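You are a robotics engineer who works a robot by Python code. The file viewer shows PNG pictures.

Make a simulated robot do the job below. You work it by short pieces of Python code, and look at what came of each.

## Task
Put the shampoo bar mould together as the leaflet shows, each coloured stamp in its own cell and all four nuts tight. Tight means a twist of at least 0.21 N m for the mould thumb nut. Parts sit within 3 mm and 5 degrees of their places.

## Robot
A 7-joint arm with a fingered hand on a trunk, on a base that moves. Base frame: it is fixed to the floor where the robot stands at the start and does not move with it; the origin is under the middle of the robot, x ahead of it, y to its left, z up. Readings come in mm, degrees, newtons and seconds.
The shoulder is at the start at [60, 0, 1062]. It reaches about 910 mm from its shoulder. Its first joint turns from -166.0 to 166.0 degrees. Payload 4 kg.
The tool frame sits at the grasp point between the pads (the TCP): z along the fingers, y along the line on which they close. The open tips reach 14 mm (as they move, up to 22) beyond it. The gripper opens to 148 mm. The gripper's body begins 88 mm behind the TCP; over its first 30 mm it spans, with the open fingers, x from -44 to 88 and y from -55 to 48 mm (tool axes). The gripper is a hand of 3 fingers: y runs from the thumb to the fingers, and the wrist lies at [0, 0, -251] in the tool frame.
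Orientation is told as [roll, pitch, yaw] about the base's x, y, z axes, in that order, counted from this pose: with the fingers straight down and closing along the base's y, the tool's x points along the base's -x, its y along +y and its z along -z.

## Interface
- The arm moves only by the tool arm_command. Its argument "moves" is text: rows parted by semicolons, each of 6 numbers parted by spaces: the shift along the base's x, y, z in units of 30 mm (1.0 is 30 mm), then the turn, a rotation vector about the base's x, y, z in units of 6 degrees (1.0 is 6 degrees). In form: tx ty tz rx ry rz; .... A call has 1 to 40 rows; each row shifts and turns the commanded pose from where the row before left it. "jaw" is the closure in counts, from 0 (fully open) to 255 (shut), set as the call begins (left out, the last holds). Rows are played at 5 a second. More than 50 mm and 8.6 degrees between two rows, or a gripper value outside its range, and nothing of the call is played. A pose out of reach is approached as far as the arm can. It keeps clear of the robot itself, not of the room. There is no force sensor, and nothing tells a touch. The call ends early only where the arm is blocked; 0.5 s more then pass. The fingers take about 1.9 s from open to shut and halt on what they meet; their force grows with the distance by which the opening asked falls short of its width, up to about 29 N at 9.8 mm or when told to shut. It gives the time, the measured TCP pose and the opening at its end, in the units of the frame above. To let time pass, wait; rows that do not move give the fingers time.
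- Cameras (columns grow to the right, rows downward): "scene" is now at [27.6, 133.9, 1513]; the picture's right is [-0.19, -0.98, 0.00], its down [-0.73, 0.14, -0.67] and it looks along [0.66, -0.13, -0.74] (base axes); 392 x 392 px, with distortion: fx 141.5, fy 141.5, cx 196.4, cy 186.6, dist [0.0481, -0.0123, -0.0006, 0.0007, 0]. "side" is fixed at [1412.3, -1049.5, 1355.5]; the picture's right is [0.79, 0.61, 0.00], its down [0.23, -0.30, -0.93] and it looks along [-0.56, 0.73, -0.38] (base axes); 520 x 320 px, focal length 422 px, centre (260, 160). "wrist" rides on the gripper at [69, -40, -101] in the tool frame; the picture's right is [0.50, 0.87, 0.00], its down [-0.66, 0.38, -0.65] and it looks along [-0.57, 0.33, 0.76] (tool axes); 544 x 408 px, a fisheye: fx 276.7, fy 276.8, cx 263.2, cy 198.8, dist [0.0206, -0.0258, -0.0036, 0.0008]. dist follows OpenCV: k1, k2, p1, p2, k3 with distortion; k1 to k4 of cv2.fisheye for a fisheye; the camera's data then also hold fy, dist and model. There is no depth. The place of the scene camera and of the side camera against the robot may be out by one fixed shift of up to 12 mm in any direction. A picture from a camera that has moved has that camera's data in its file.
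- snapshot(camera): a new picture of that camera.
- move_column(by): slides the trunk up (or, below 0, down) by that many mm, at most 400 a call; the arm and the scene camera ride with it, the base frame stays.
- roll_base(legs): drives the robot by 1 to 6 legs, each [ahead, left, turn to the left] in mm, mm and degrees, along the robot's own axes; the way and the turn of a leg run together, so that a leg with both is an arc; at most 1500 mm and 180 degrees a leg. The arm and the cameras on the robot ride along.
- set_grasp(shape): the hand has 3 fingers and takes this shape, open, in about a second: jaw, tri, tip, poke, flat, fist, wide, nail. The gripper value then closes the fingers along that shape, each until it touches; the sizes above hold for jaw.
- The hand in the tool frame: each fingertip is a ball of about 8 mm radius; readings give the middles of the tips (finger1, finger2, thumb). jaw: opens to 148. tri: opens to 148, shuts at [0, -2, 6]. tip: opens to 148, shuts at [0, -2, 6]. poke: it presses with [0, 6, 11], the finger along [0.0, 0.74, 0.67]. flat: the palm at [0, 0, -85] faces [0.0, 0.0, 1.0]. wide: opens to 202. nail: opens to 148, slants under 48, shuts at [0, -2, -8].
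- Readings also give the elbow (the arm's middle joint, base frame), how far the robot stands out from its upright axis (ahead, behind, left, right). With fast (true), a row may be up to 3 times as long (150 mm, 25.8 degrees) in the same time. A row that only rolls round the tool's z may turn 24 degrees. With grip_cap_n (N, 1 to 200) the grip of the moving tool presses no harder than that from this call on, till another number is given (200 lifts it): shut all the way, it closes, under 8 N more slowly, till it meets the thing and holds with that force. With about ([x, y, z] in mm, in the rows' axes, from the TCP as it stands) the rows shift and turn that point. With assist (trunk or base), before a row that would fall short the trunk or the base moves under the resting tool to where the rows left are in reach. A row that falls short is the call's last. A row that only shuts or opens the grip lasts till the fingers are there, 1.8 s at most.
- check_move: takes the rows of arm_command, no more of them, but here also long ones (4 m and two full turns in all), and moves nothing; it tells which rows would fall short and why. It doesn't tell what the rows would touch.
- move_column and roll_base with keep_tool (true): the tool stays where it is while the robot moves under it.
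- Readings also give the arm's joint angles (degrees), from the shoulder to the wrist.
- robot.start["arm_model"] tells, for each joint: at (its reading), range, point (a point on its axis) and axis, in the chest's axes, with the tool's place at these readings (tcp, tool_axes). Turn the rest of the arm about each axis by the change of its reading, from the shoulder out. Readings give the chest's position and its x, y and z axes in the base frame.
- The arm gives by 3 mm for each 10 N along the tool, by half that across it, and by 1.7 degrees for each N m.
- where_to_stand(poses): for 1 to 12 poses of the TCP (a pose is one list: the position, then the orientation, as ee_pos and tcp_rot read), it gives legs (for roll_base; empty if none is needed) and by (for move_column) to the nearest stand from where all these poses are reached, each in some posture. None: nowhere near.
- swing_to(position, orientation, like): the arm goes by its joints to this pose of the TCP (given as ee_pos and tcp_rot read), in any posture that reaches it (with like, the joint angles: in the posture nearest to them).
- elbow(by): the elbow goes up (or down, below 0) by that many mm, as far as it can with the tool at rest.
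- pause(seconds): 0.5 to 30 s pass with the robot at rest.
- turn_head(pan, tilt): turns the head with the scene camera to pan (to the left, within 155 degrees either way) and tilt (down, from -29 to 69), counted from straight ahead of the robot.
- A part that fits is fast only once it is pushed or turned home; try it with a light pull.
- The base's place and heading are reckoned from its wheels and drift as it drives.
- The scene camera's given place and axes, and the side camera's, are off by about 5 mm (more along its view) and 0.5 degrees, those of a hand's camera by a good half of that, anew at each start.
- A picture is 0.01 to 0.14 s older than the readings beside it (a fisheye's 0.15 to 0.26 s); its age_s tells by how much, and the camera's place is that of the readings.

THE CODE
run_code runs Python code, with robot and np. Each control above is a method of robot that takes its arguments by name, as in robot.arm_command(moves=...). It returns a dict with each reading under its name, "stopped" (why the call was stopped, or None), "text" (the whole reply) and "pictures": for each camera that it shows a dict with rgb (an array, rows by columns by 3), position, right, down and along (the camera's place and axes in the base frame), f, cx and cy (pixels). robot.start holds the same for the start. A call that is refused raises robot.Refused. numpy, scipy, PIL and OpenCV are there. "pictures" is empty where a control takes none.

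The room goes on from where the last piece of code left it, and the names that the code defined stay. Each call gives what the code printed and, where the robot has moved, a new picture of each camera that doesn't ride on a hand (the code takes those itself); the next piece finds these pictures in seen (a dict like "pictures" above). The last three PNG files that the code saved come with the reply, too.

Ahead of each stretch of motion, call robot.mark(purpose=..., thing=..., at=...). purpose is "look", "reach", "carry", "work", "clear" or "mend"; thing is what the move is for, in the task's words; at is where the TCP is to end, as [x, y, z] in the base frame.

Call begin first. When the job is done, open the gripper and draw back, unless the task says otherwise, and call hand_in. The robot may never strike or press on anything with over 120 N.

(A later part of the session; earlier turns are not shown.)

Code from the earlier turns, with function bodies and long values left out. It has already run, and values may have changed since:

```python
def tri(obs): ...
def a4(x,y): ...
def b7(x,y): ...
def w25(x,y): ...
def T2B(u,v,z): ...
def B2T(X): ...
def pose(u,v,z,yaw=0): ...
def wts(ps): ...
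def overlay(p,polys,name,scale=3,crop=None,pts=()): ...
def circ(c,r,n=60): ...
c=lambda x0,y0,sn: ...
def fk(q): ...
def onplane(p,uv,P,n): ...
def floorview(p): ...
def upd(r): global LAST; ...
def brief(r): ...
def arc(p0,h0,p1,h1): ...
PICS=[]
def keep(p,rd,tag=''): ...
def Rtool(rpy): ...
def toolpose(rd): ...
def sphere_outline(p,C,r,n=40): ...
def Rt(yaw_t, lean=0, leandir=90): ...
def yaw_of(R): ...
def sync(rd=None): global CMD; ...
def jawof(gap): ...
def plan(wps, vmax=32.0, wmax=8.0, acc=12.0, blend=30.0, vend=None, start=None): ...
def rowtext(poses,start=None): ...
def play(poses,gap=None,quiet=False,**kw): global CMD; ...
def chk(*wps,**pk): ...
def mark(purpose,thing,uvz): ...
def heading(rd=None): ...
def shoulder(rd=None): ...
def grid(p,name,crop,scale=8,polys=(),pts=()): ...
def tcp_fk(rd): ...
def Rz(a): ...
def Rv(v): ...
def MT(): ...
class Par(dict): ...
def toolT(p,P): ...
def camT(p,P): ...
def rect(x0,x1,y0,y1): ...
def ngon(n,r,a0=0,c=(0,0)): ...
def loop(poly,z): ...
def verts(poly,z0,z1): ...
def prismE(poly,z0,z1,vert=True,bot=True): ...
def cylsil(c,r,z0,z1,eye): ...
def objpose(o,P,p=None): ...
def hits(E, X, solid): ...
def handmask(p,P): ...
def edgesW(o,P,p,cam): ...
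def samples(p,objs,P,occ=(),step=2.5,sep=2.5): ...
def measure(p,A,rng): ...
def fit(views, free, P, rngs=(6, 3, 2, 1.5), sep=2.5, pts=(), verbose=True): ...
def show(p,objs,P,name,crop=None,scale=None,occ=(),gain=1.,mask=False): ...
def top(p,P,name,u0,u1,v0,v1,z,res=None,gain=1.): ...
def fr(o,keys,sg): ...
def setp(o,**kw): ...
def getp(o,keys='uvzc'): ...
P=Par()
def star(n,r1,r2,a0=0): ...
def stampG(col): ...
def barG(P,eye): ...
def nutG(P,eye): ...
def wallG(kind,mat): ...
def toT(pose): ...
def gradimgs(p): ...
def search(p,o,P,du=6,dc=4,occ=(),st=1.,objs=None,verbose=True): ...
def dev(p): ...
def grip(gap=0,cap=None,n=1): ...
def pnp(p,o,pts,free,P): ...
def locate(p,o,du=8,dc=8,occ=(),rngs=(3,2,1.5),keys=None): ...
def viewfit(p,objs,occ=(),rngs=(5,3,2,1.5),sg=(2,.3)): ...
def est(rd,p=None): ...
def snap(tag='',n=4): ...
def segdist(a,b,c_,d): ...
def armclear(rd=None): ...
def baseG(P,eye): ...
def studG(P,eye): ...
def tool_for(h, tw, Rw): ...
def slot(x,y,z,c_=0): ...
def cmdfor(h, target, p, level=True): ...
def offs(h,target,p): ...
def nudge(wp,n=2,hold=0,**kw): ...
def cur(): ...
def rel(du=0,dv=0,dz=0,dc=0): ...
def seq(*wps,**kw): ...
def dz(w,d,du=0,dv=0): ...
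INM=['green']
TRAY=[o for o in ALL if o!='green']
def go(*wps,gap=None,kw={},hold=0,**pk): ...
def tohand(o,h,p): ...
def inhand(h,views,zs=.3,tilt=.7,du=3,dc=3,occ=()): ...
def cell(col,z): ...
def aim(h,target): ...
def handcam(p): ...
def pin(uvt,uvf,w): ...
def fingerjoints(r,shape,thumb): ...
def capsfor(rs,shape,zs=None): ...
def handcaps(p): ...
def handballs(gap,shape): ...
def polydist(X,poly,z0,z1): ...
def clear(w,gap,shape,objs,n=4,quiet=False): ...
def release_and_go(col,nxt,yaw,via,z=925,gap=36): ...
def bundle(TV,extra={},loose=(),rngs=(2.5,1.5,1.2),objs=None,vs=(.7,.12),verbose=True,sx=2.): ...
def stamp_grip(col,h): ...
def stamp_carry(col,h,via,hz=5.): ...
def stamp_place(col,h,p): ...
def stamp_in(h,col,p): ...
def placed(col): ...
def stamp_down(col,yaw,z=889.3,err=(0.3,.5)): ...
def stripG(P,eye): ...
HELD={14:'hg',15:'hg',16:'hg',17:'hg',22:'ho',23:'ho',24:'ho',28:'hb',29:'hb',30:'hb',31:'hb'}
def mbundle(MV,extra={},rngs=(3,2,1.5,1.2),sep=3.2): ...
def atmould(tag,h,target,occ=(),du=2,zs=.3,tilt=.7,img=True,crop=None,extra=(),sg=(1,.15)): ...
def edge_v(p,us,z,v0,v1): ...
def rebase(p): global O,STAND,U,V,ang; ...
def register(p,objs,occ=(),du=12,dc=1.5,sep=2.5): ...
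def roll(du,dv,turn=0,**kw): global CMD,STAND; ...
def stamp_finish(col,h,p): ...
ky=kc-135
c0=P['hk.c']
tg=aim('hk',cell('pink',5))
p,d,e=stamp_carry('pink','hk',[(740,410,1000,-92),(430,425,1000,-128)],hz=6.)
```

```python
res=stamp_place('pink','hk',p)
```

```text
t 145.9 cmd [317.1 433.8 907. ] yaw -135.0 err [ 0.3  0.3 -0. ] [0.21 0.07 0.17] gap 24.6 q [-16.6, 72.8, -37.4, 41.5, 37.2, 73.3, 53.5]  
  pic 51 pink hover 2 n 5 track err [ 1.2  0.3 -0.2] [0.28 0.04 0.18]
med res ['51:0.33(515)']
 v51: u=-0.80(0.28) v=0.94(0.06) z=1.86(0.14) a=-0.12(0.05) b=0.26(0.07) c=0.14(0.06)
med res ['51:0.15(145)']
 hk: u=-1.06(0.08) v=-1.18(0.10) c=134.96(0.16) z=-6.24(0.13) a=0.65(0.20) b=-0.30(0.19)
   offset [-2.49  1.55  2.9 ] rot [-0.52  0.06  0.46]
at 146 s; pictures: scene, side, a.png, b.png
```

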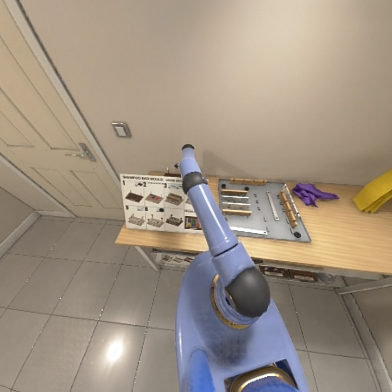

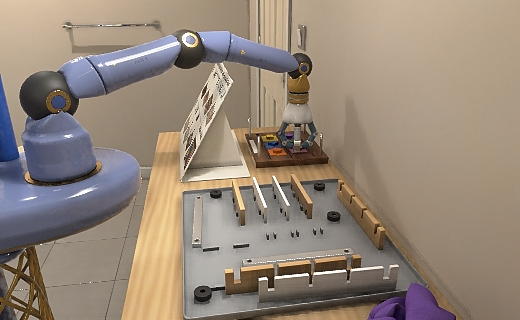

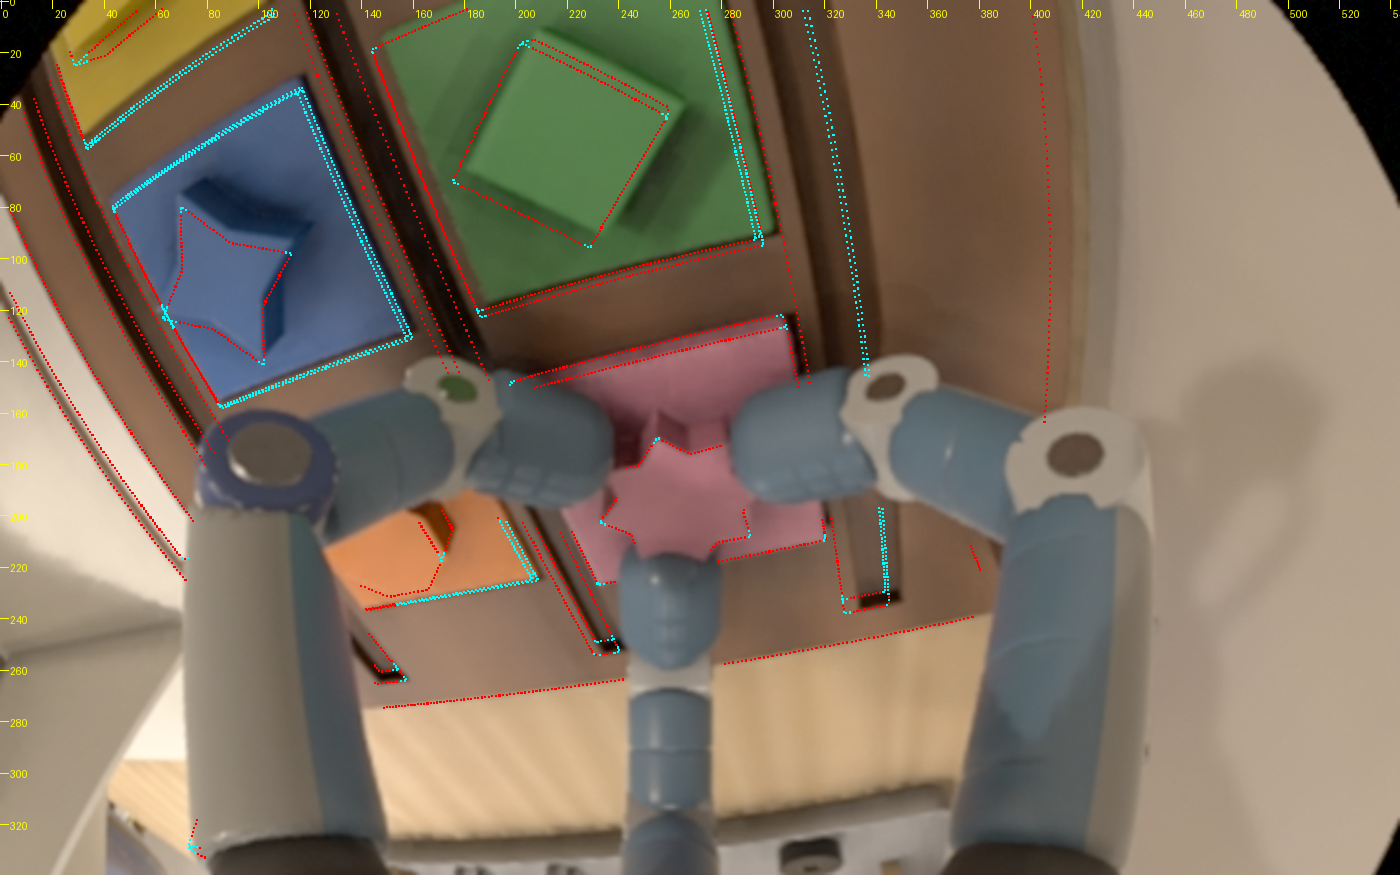

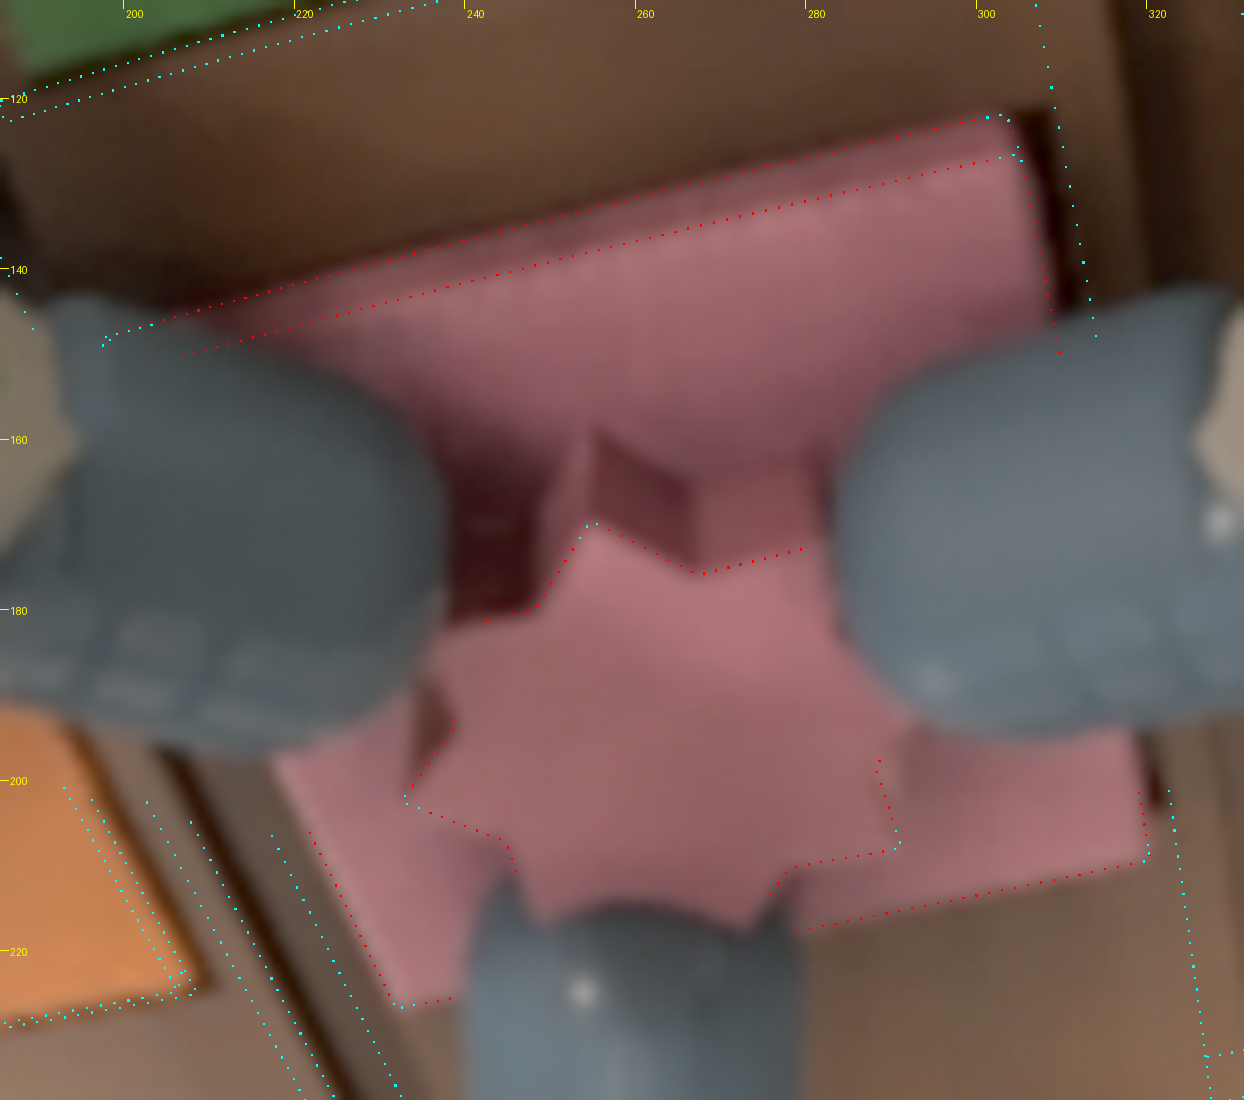

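```python
def fitmould(p,h,target,du=0,zs=.15,tilt=.3,init=None,extra=(),sg=(1,.15),img=True,crop=None,rngs=(3,2,1.5,1.2)):
    n='v%d'%p['id']
    if init is not None:
        for x in 'uvzabc': P[n+'.'+x]=P['v%d.'%init['id']+x]
    pr={n+'.'+x:P[n+'.'+x] for x in 'uvzabc'}
    ex=[o for o in INM if o not in extra]
    fit([(p,['base','studs','strip']+list(extra),([h] if h else [])+ex)],{**fr(n,'uvz',sg[0]),**fr(n,'ab',sg[1]),**fr(n,'c',.3)},P,rngs=rngs,sep=3.2,prior0=pr)
    d=e=None
    if h:
        inhand(h,[p],zs=zs,tilt=tilt,du=du,dc=1.5,occ=['base']+INM); d,e=offs(h,target,p); HELD[p['id']]=h
    if img:
        show(p,['base','studs','strip']+([h] if h else [])+INM,P,'a.png',crop=(0,0,544,340),gain=1.5)
        if h: show(p,[h],P,'b.png',occ=['base']+INM,crop=crop,gain=1.5)
    return p,d,e
p,d,e=fitmould(PICS[51],'hk',cell('pink',0),init=PICS[50])
```

```text
med res ['51:0.17(732)']
 v51: u=1.53(0.19) v=-2.35(0.04) z=-0.57(0.08) a=0.05(0.03) b=-0.24(0.06) c=0.33(0.04)
med res ['51:0.14(93)']
 hk: u=-1.11(0.11) v=-1.33(0.12) c=135.04(0.27) z=-6.18(0.13) a=0.65(0.24) b=-0.27(0.21)
   offset [-0.18 -1.59  0.52] rot [-0.32 -0.47  0.73]
at 146 s; pictures: a.png, b.png
```

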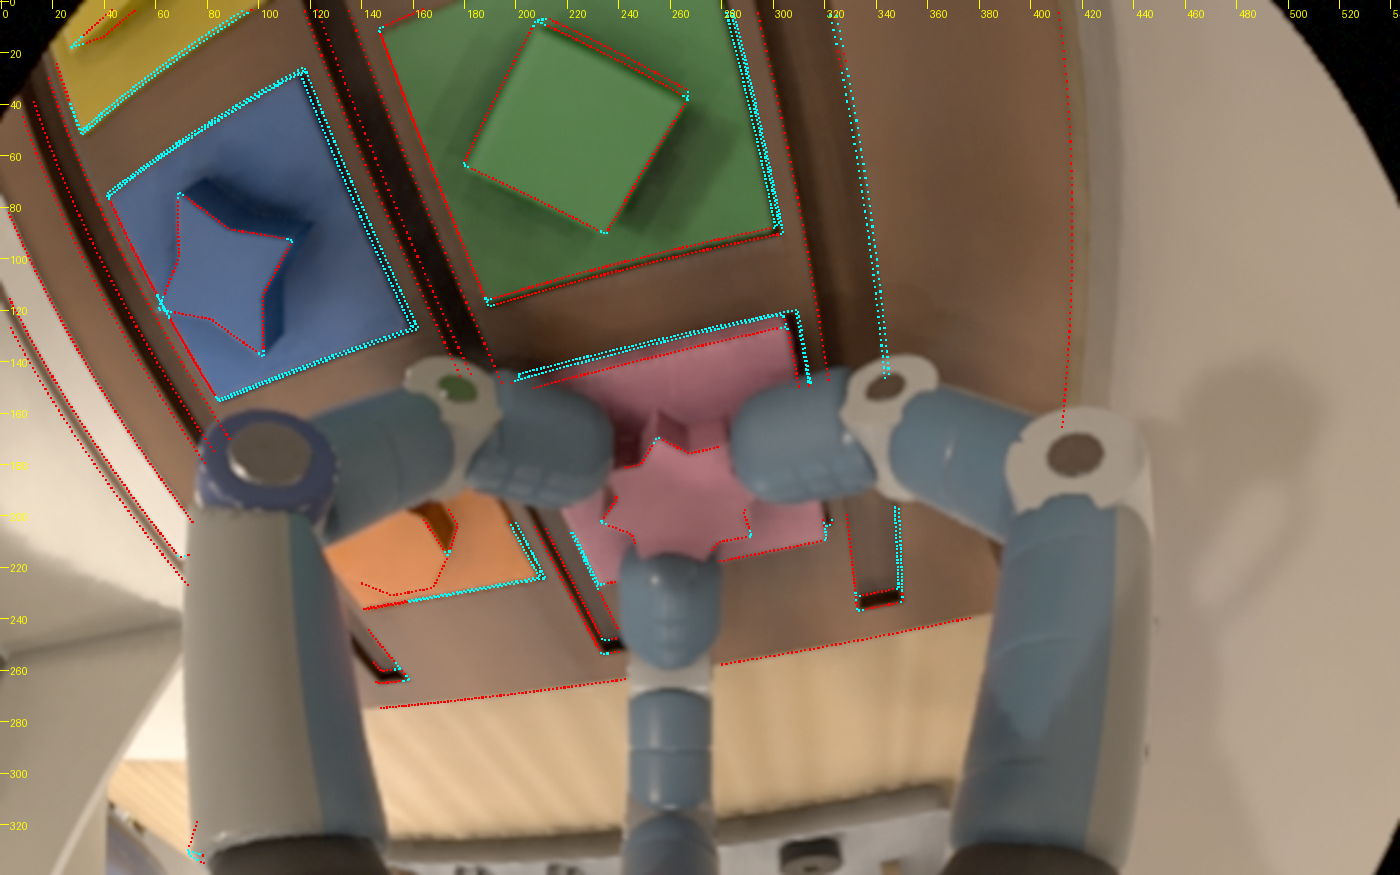

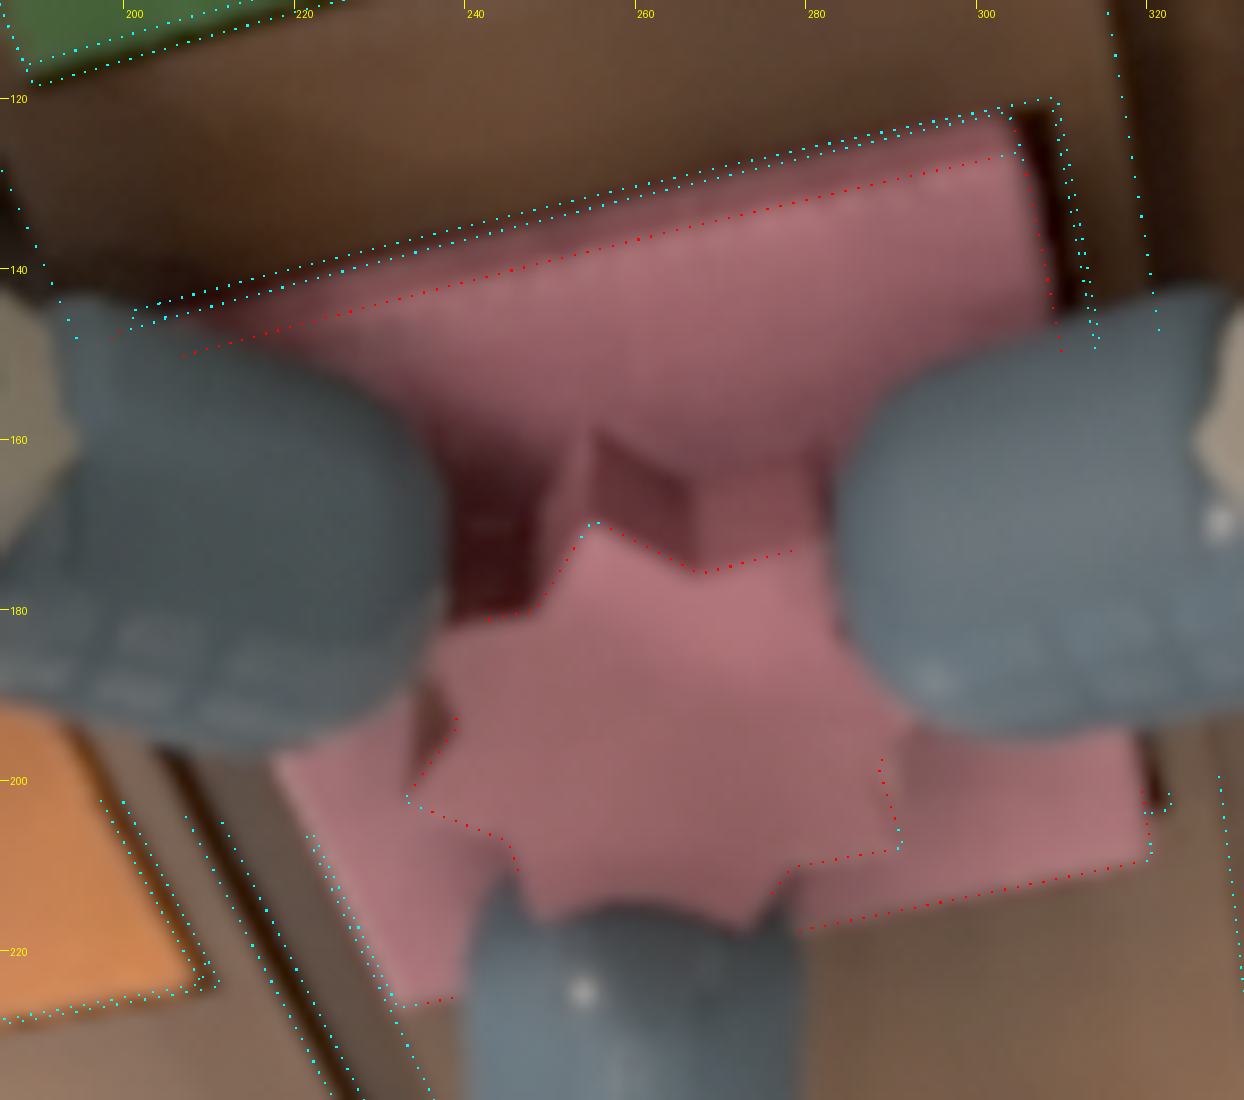

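```python
def atm(tag,h,target,init=True,**kw):
    prev=PICS[-1]; p=snap(tag); return fitmould(p,h,target,init=prev if init else None,**kw)
nudge(cmdfor('hk',cell('pink',1.),p),1,hold=1)
p,d,e=atm('pink hover 3','hk',cell('pink',0))
```

```text
t 146.6 cmd [317.3 435.4 907.5] yaw -135.8 err [ 0.   0.  -0.9] [ 0.22  0.21 -0.1 ] gap 24.7 q [-16.4, 73.2, -37.5, 40.8, 37.3, 73.7, 54.7]  
  pic 52 pink hover 3 n 5 track err [ 1.1 -0.9 -0.9] [ 0.16  0.06 -0.16]
med res ['52:0.24(793)']
 v52: u=2.24(0.17) v=-1.20(0.04) z=-1.95(0.07) a=-0.03(0.03) b=-0.18(0.06) c=0.21(0.04)
med res ['52:0.13(94)']
 hk: u=-1.14(0.08) v=-1.25(0.13) c=135.06(0.25) z=-6.20(0.14) a=0.35(0.21) b=-0.37(0.19)
   offset [ 0.63 -0.11 -1.07] rot [-0.37 -0.11 -0.44]
at 147 s; pictures: scene, side, a.png, b.png
```

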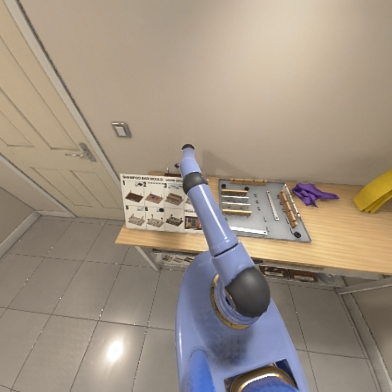

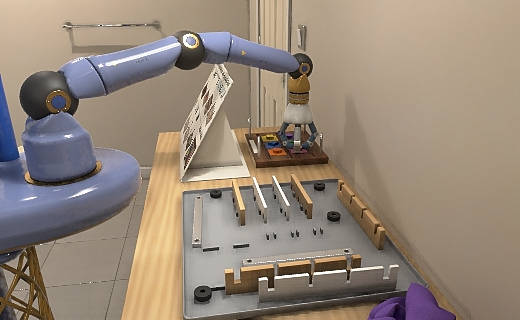

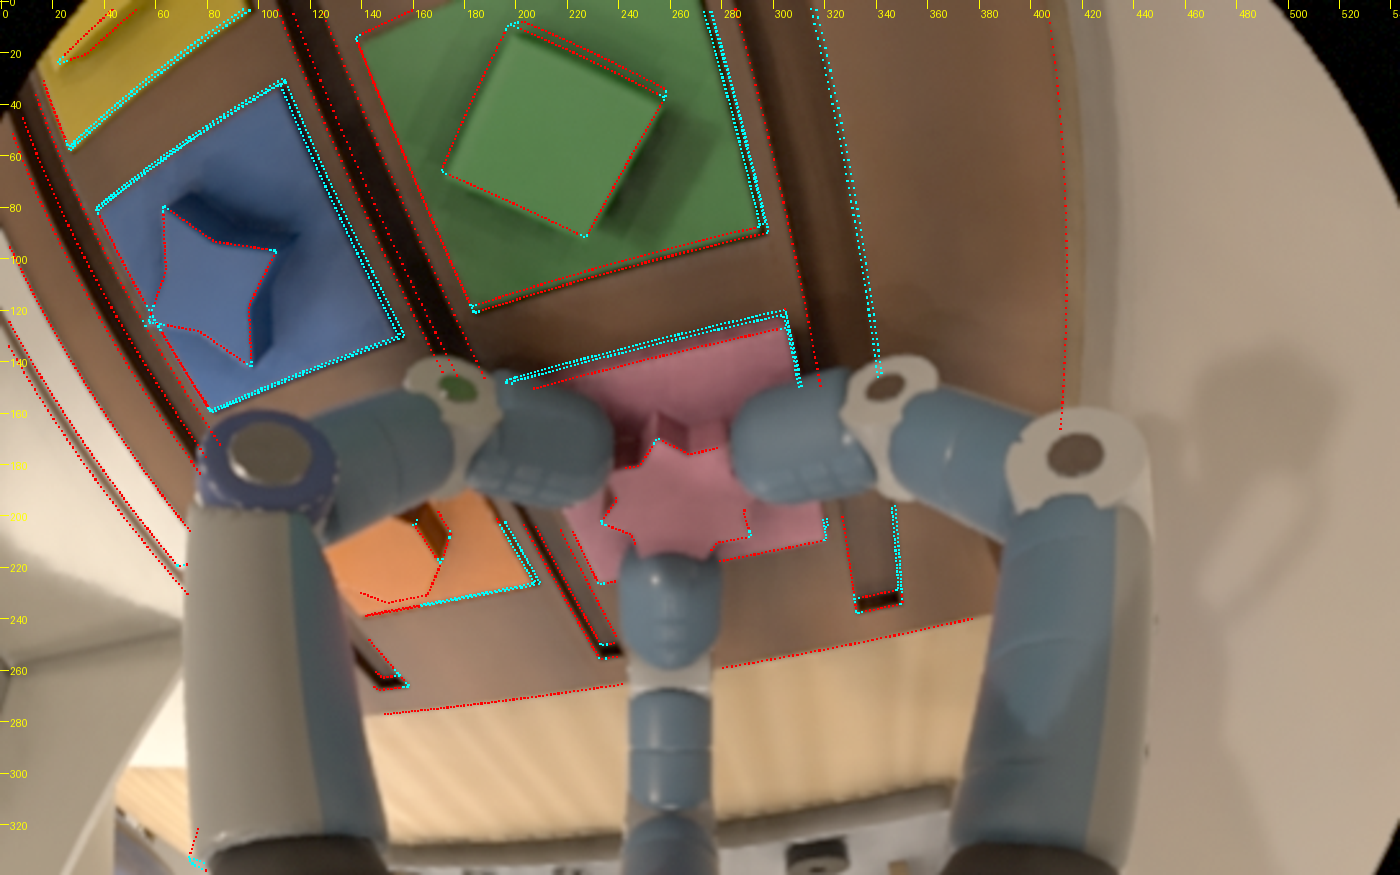

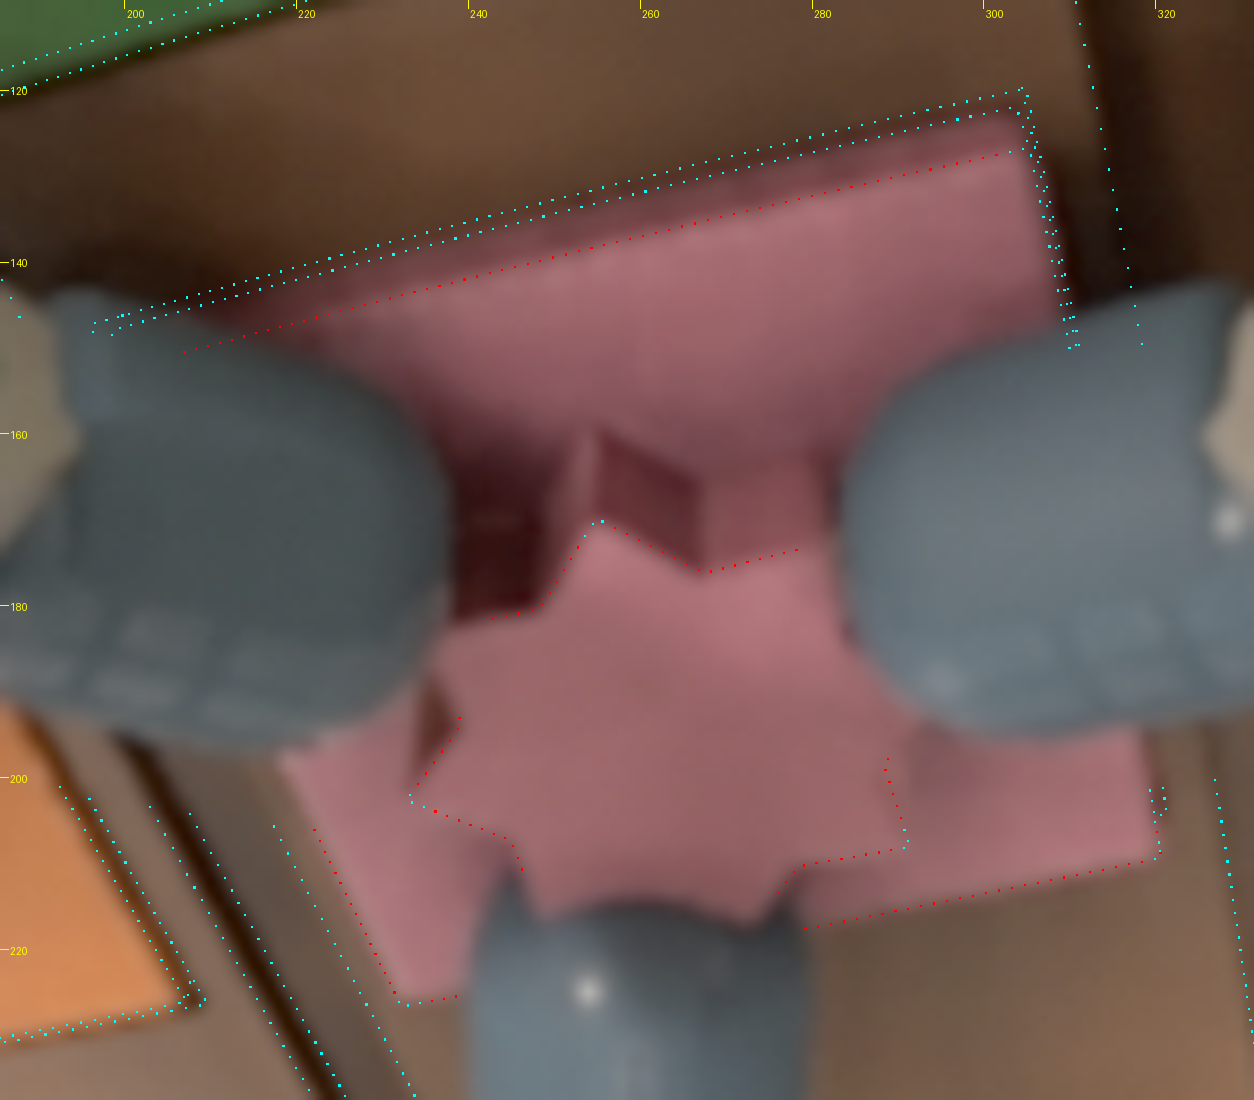

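```python
from PIL import Image
def raw(p,name,crop,scale=8,gain=1.5,gamma=1.):
    x0,y0,x1,y1=crop; a=p['rgb'][y0:y1,x0:x1].astype(float)/255*gain; a=np.clip(a,0,1)**gamma
    Image.fromarray((a*255).astype(np.uint8)).resize(((x1-x0)*scale,(y1-y0)*scale),Image.BICUBIC).save(name)
raw(PICS[52],'a.png',(180,90,350,250),7,1.6,.7)
raw(PICS[51],'b.png',(180,90,350,250),7,1.6,.7)
print({k:round(v,2) for k,v in P.items() if k.startswith('mb.') or k.startswith('st.') or k.startswith('pink')})
```

```text
{'st.w': 49.1, 'st.t': 4.8, 'st.e': 9.5, 'pink.u': 781.05, 'pink.v': 412.61, 'pink.c': 48.57, 'pink.r': 14.97, 'pink.ri': 11.23, 'mb.l': 262.32, 'mb.w': 217.16, 'mb.t': 18.0, 'mb.pw': 50.5, 'mb.px': 64.51, 'mb.py': 32.23, 'mb.gl': 238.87, 'mb.gy': 66.43, 'mb.gn': 6.98, 'mb.gw': 11.27, 'mb.pd': 4.82, 'mb.gd': 4.51, 'mb.sx': 98.97, 'mb.sy': 94.79, 'mb.sr': 3.94, 'mb.sh': 66.3, 'pink.ea': 0.0, 'pink.em': 1.0, 'mb.wl': 121.2, 'mb.ww': 14.27, 'mb.wy': 95.77}
at 147 s; pictures: a.png, b.png
```

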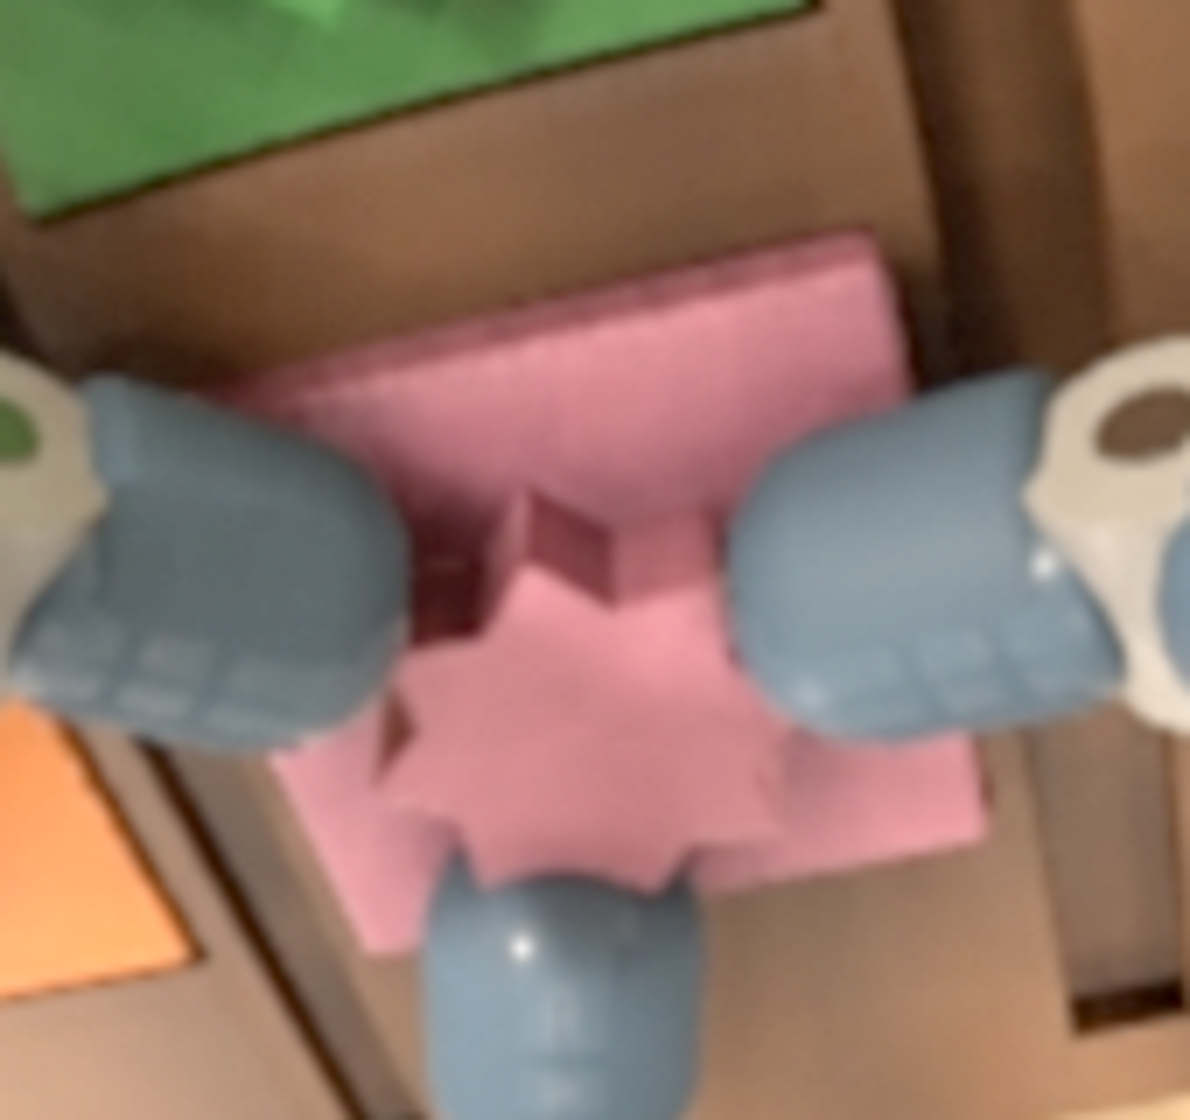

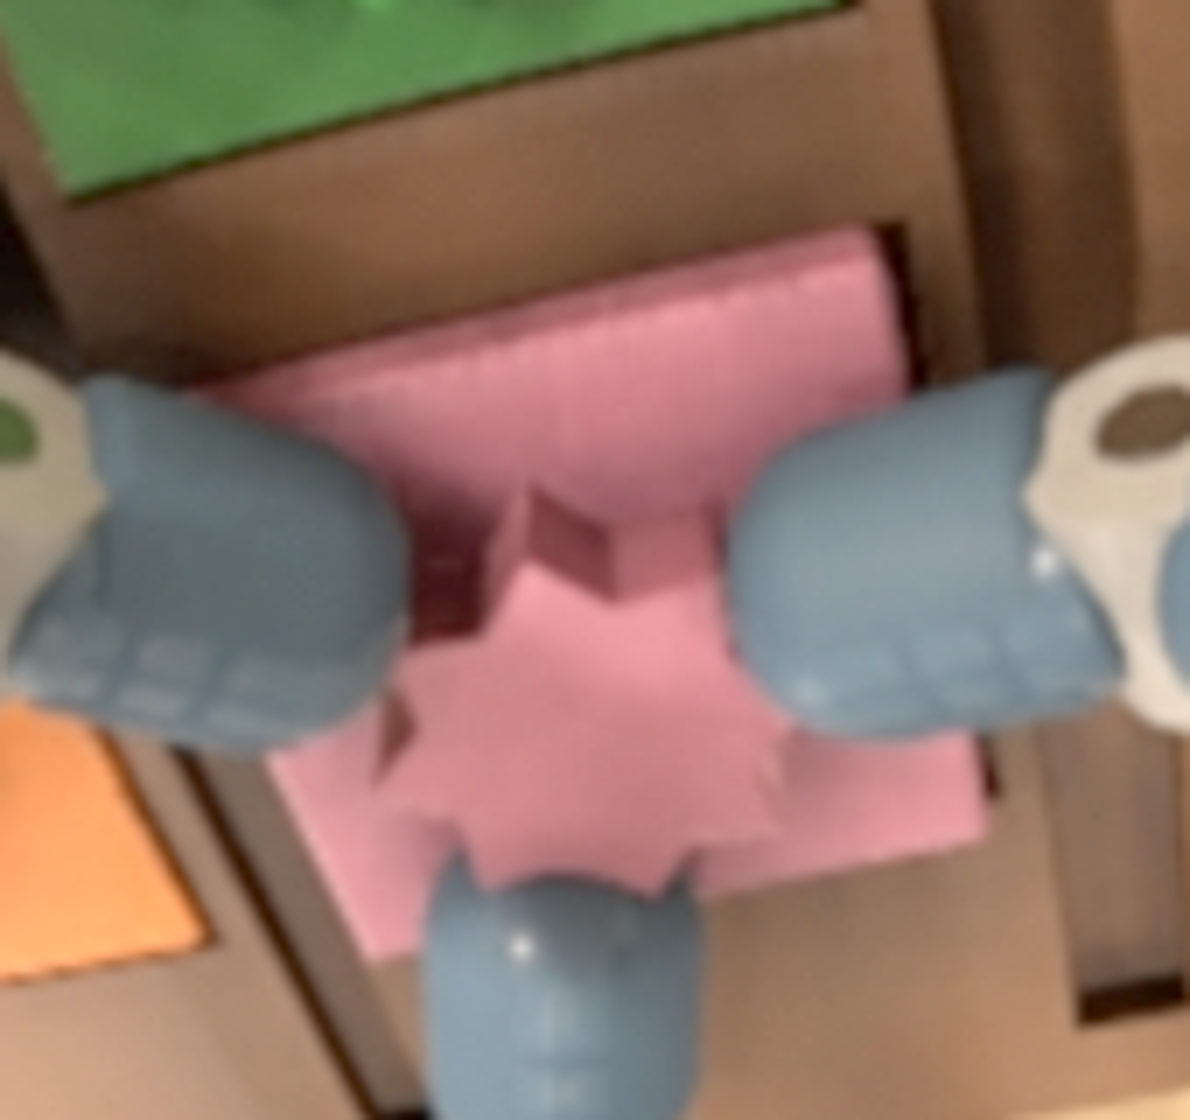

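```python
a=cur(); r=seq(dz(a,-1,.5,-.2),dz(a,-3,.7,-.3),dz(a,-5,.7,-.3),dz(a,-5,.7,-.3)); print(r['fingertips'])
p,d,e=atm('pink in','hk',cell('pink',0),zs=.4)
raw(p,'c.png',(180,90,350,250),7,1.6,.7)
```

```text
t 147.5 cmd [318.  435.1 902.5] yaw -135.8 err [0.4 0.2 0.9] [ 0.14  0.14 -0.1 ] gap 24.6 q [-16.2, 73.7, -37.3, 40.3, 37.3, 73.5, 54.7]  
[[18.7, 9.6, -9.1], [-16.5, 9.3, -8.2], [0.0, -20.5, -8.1]]
  pic 53 pink in n 5 track err [0.4 0.3 0.7] [ 0.2   0.02 -0.09]
med res ['53:0.16(741)']
 v53: u=2.26(0.10) v=-1.28(0.03) z=-1.90(0.06) a=0.09(0.03) b=-0.22(0.04) c=0.22(0.03)
med res ['53:0.13(90)']
 hk: u=-0.97(0.13) v=-0.79(0.20) c=135.34(0.29) z=-6.25(0.25) a=0.36(0.25) b=-0.28(0.23)
   offset [ 0.89  0.24 -4.41] rot [-0.17 -0.25 -0.08]
at 148 s; pictures: scene, side, a.png, b.png, c.png
```

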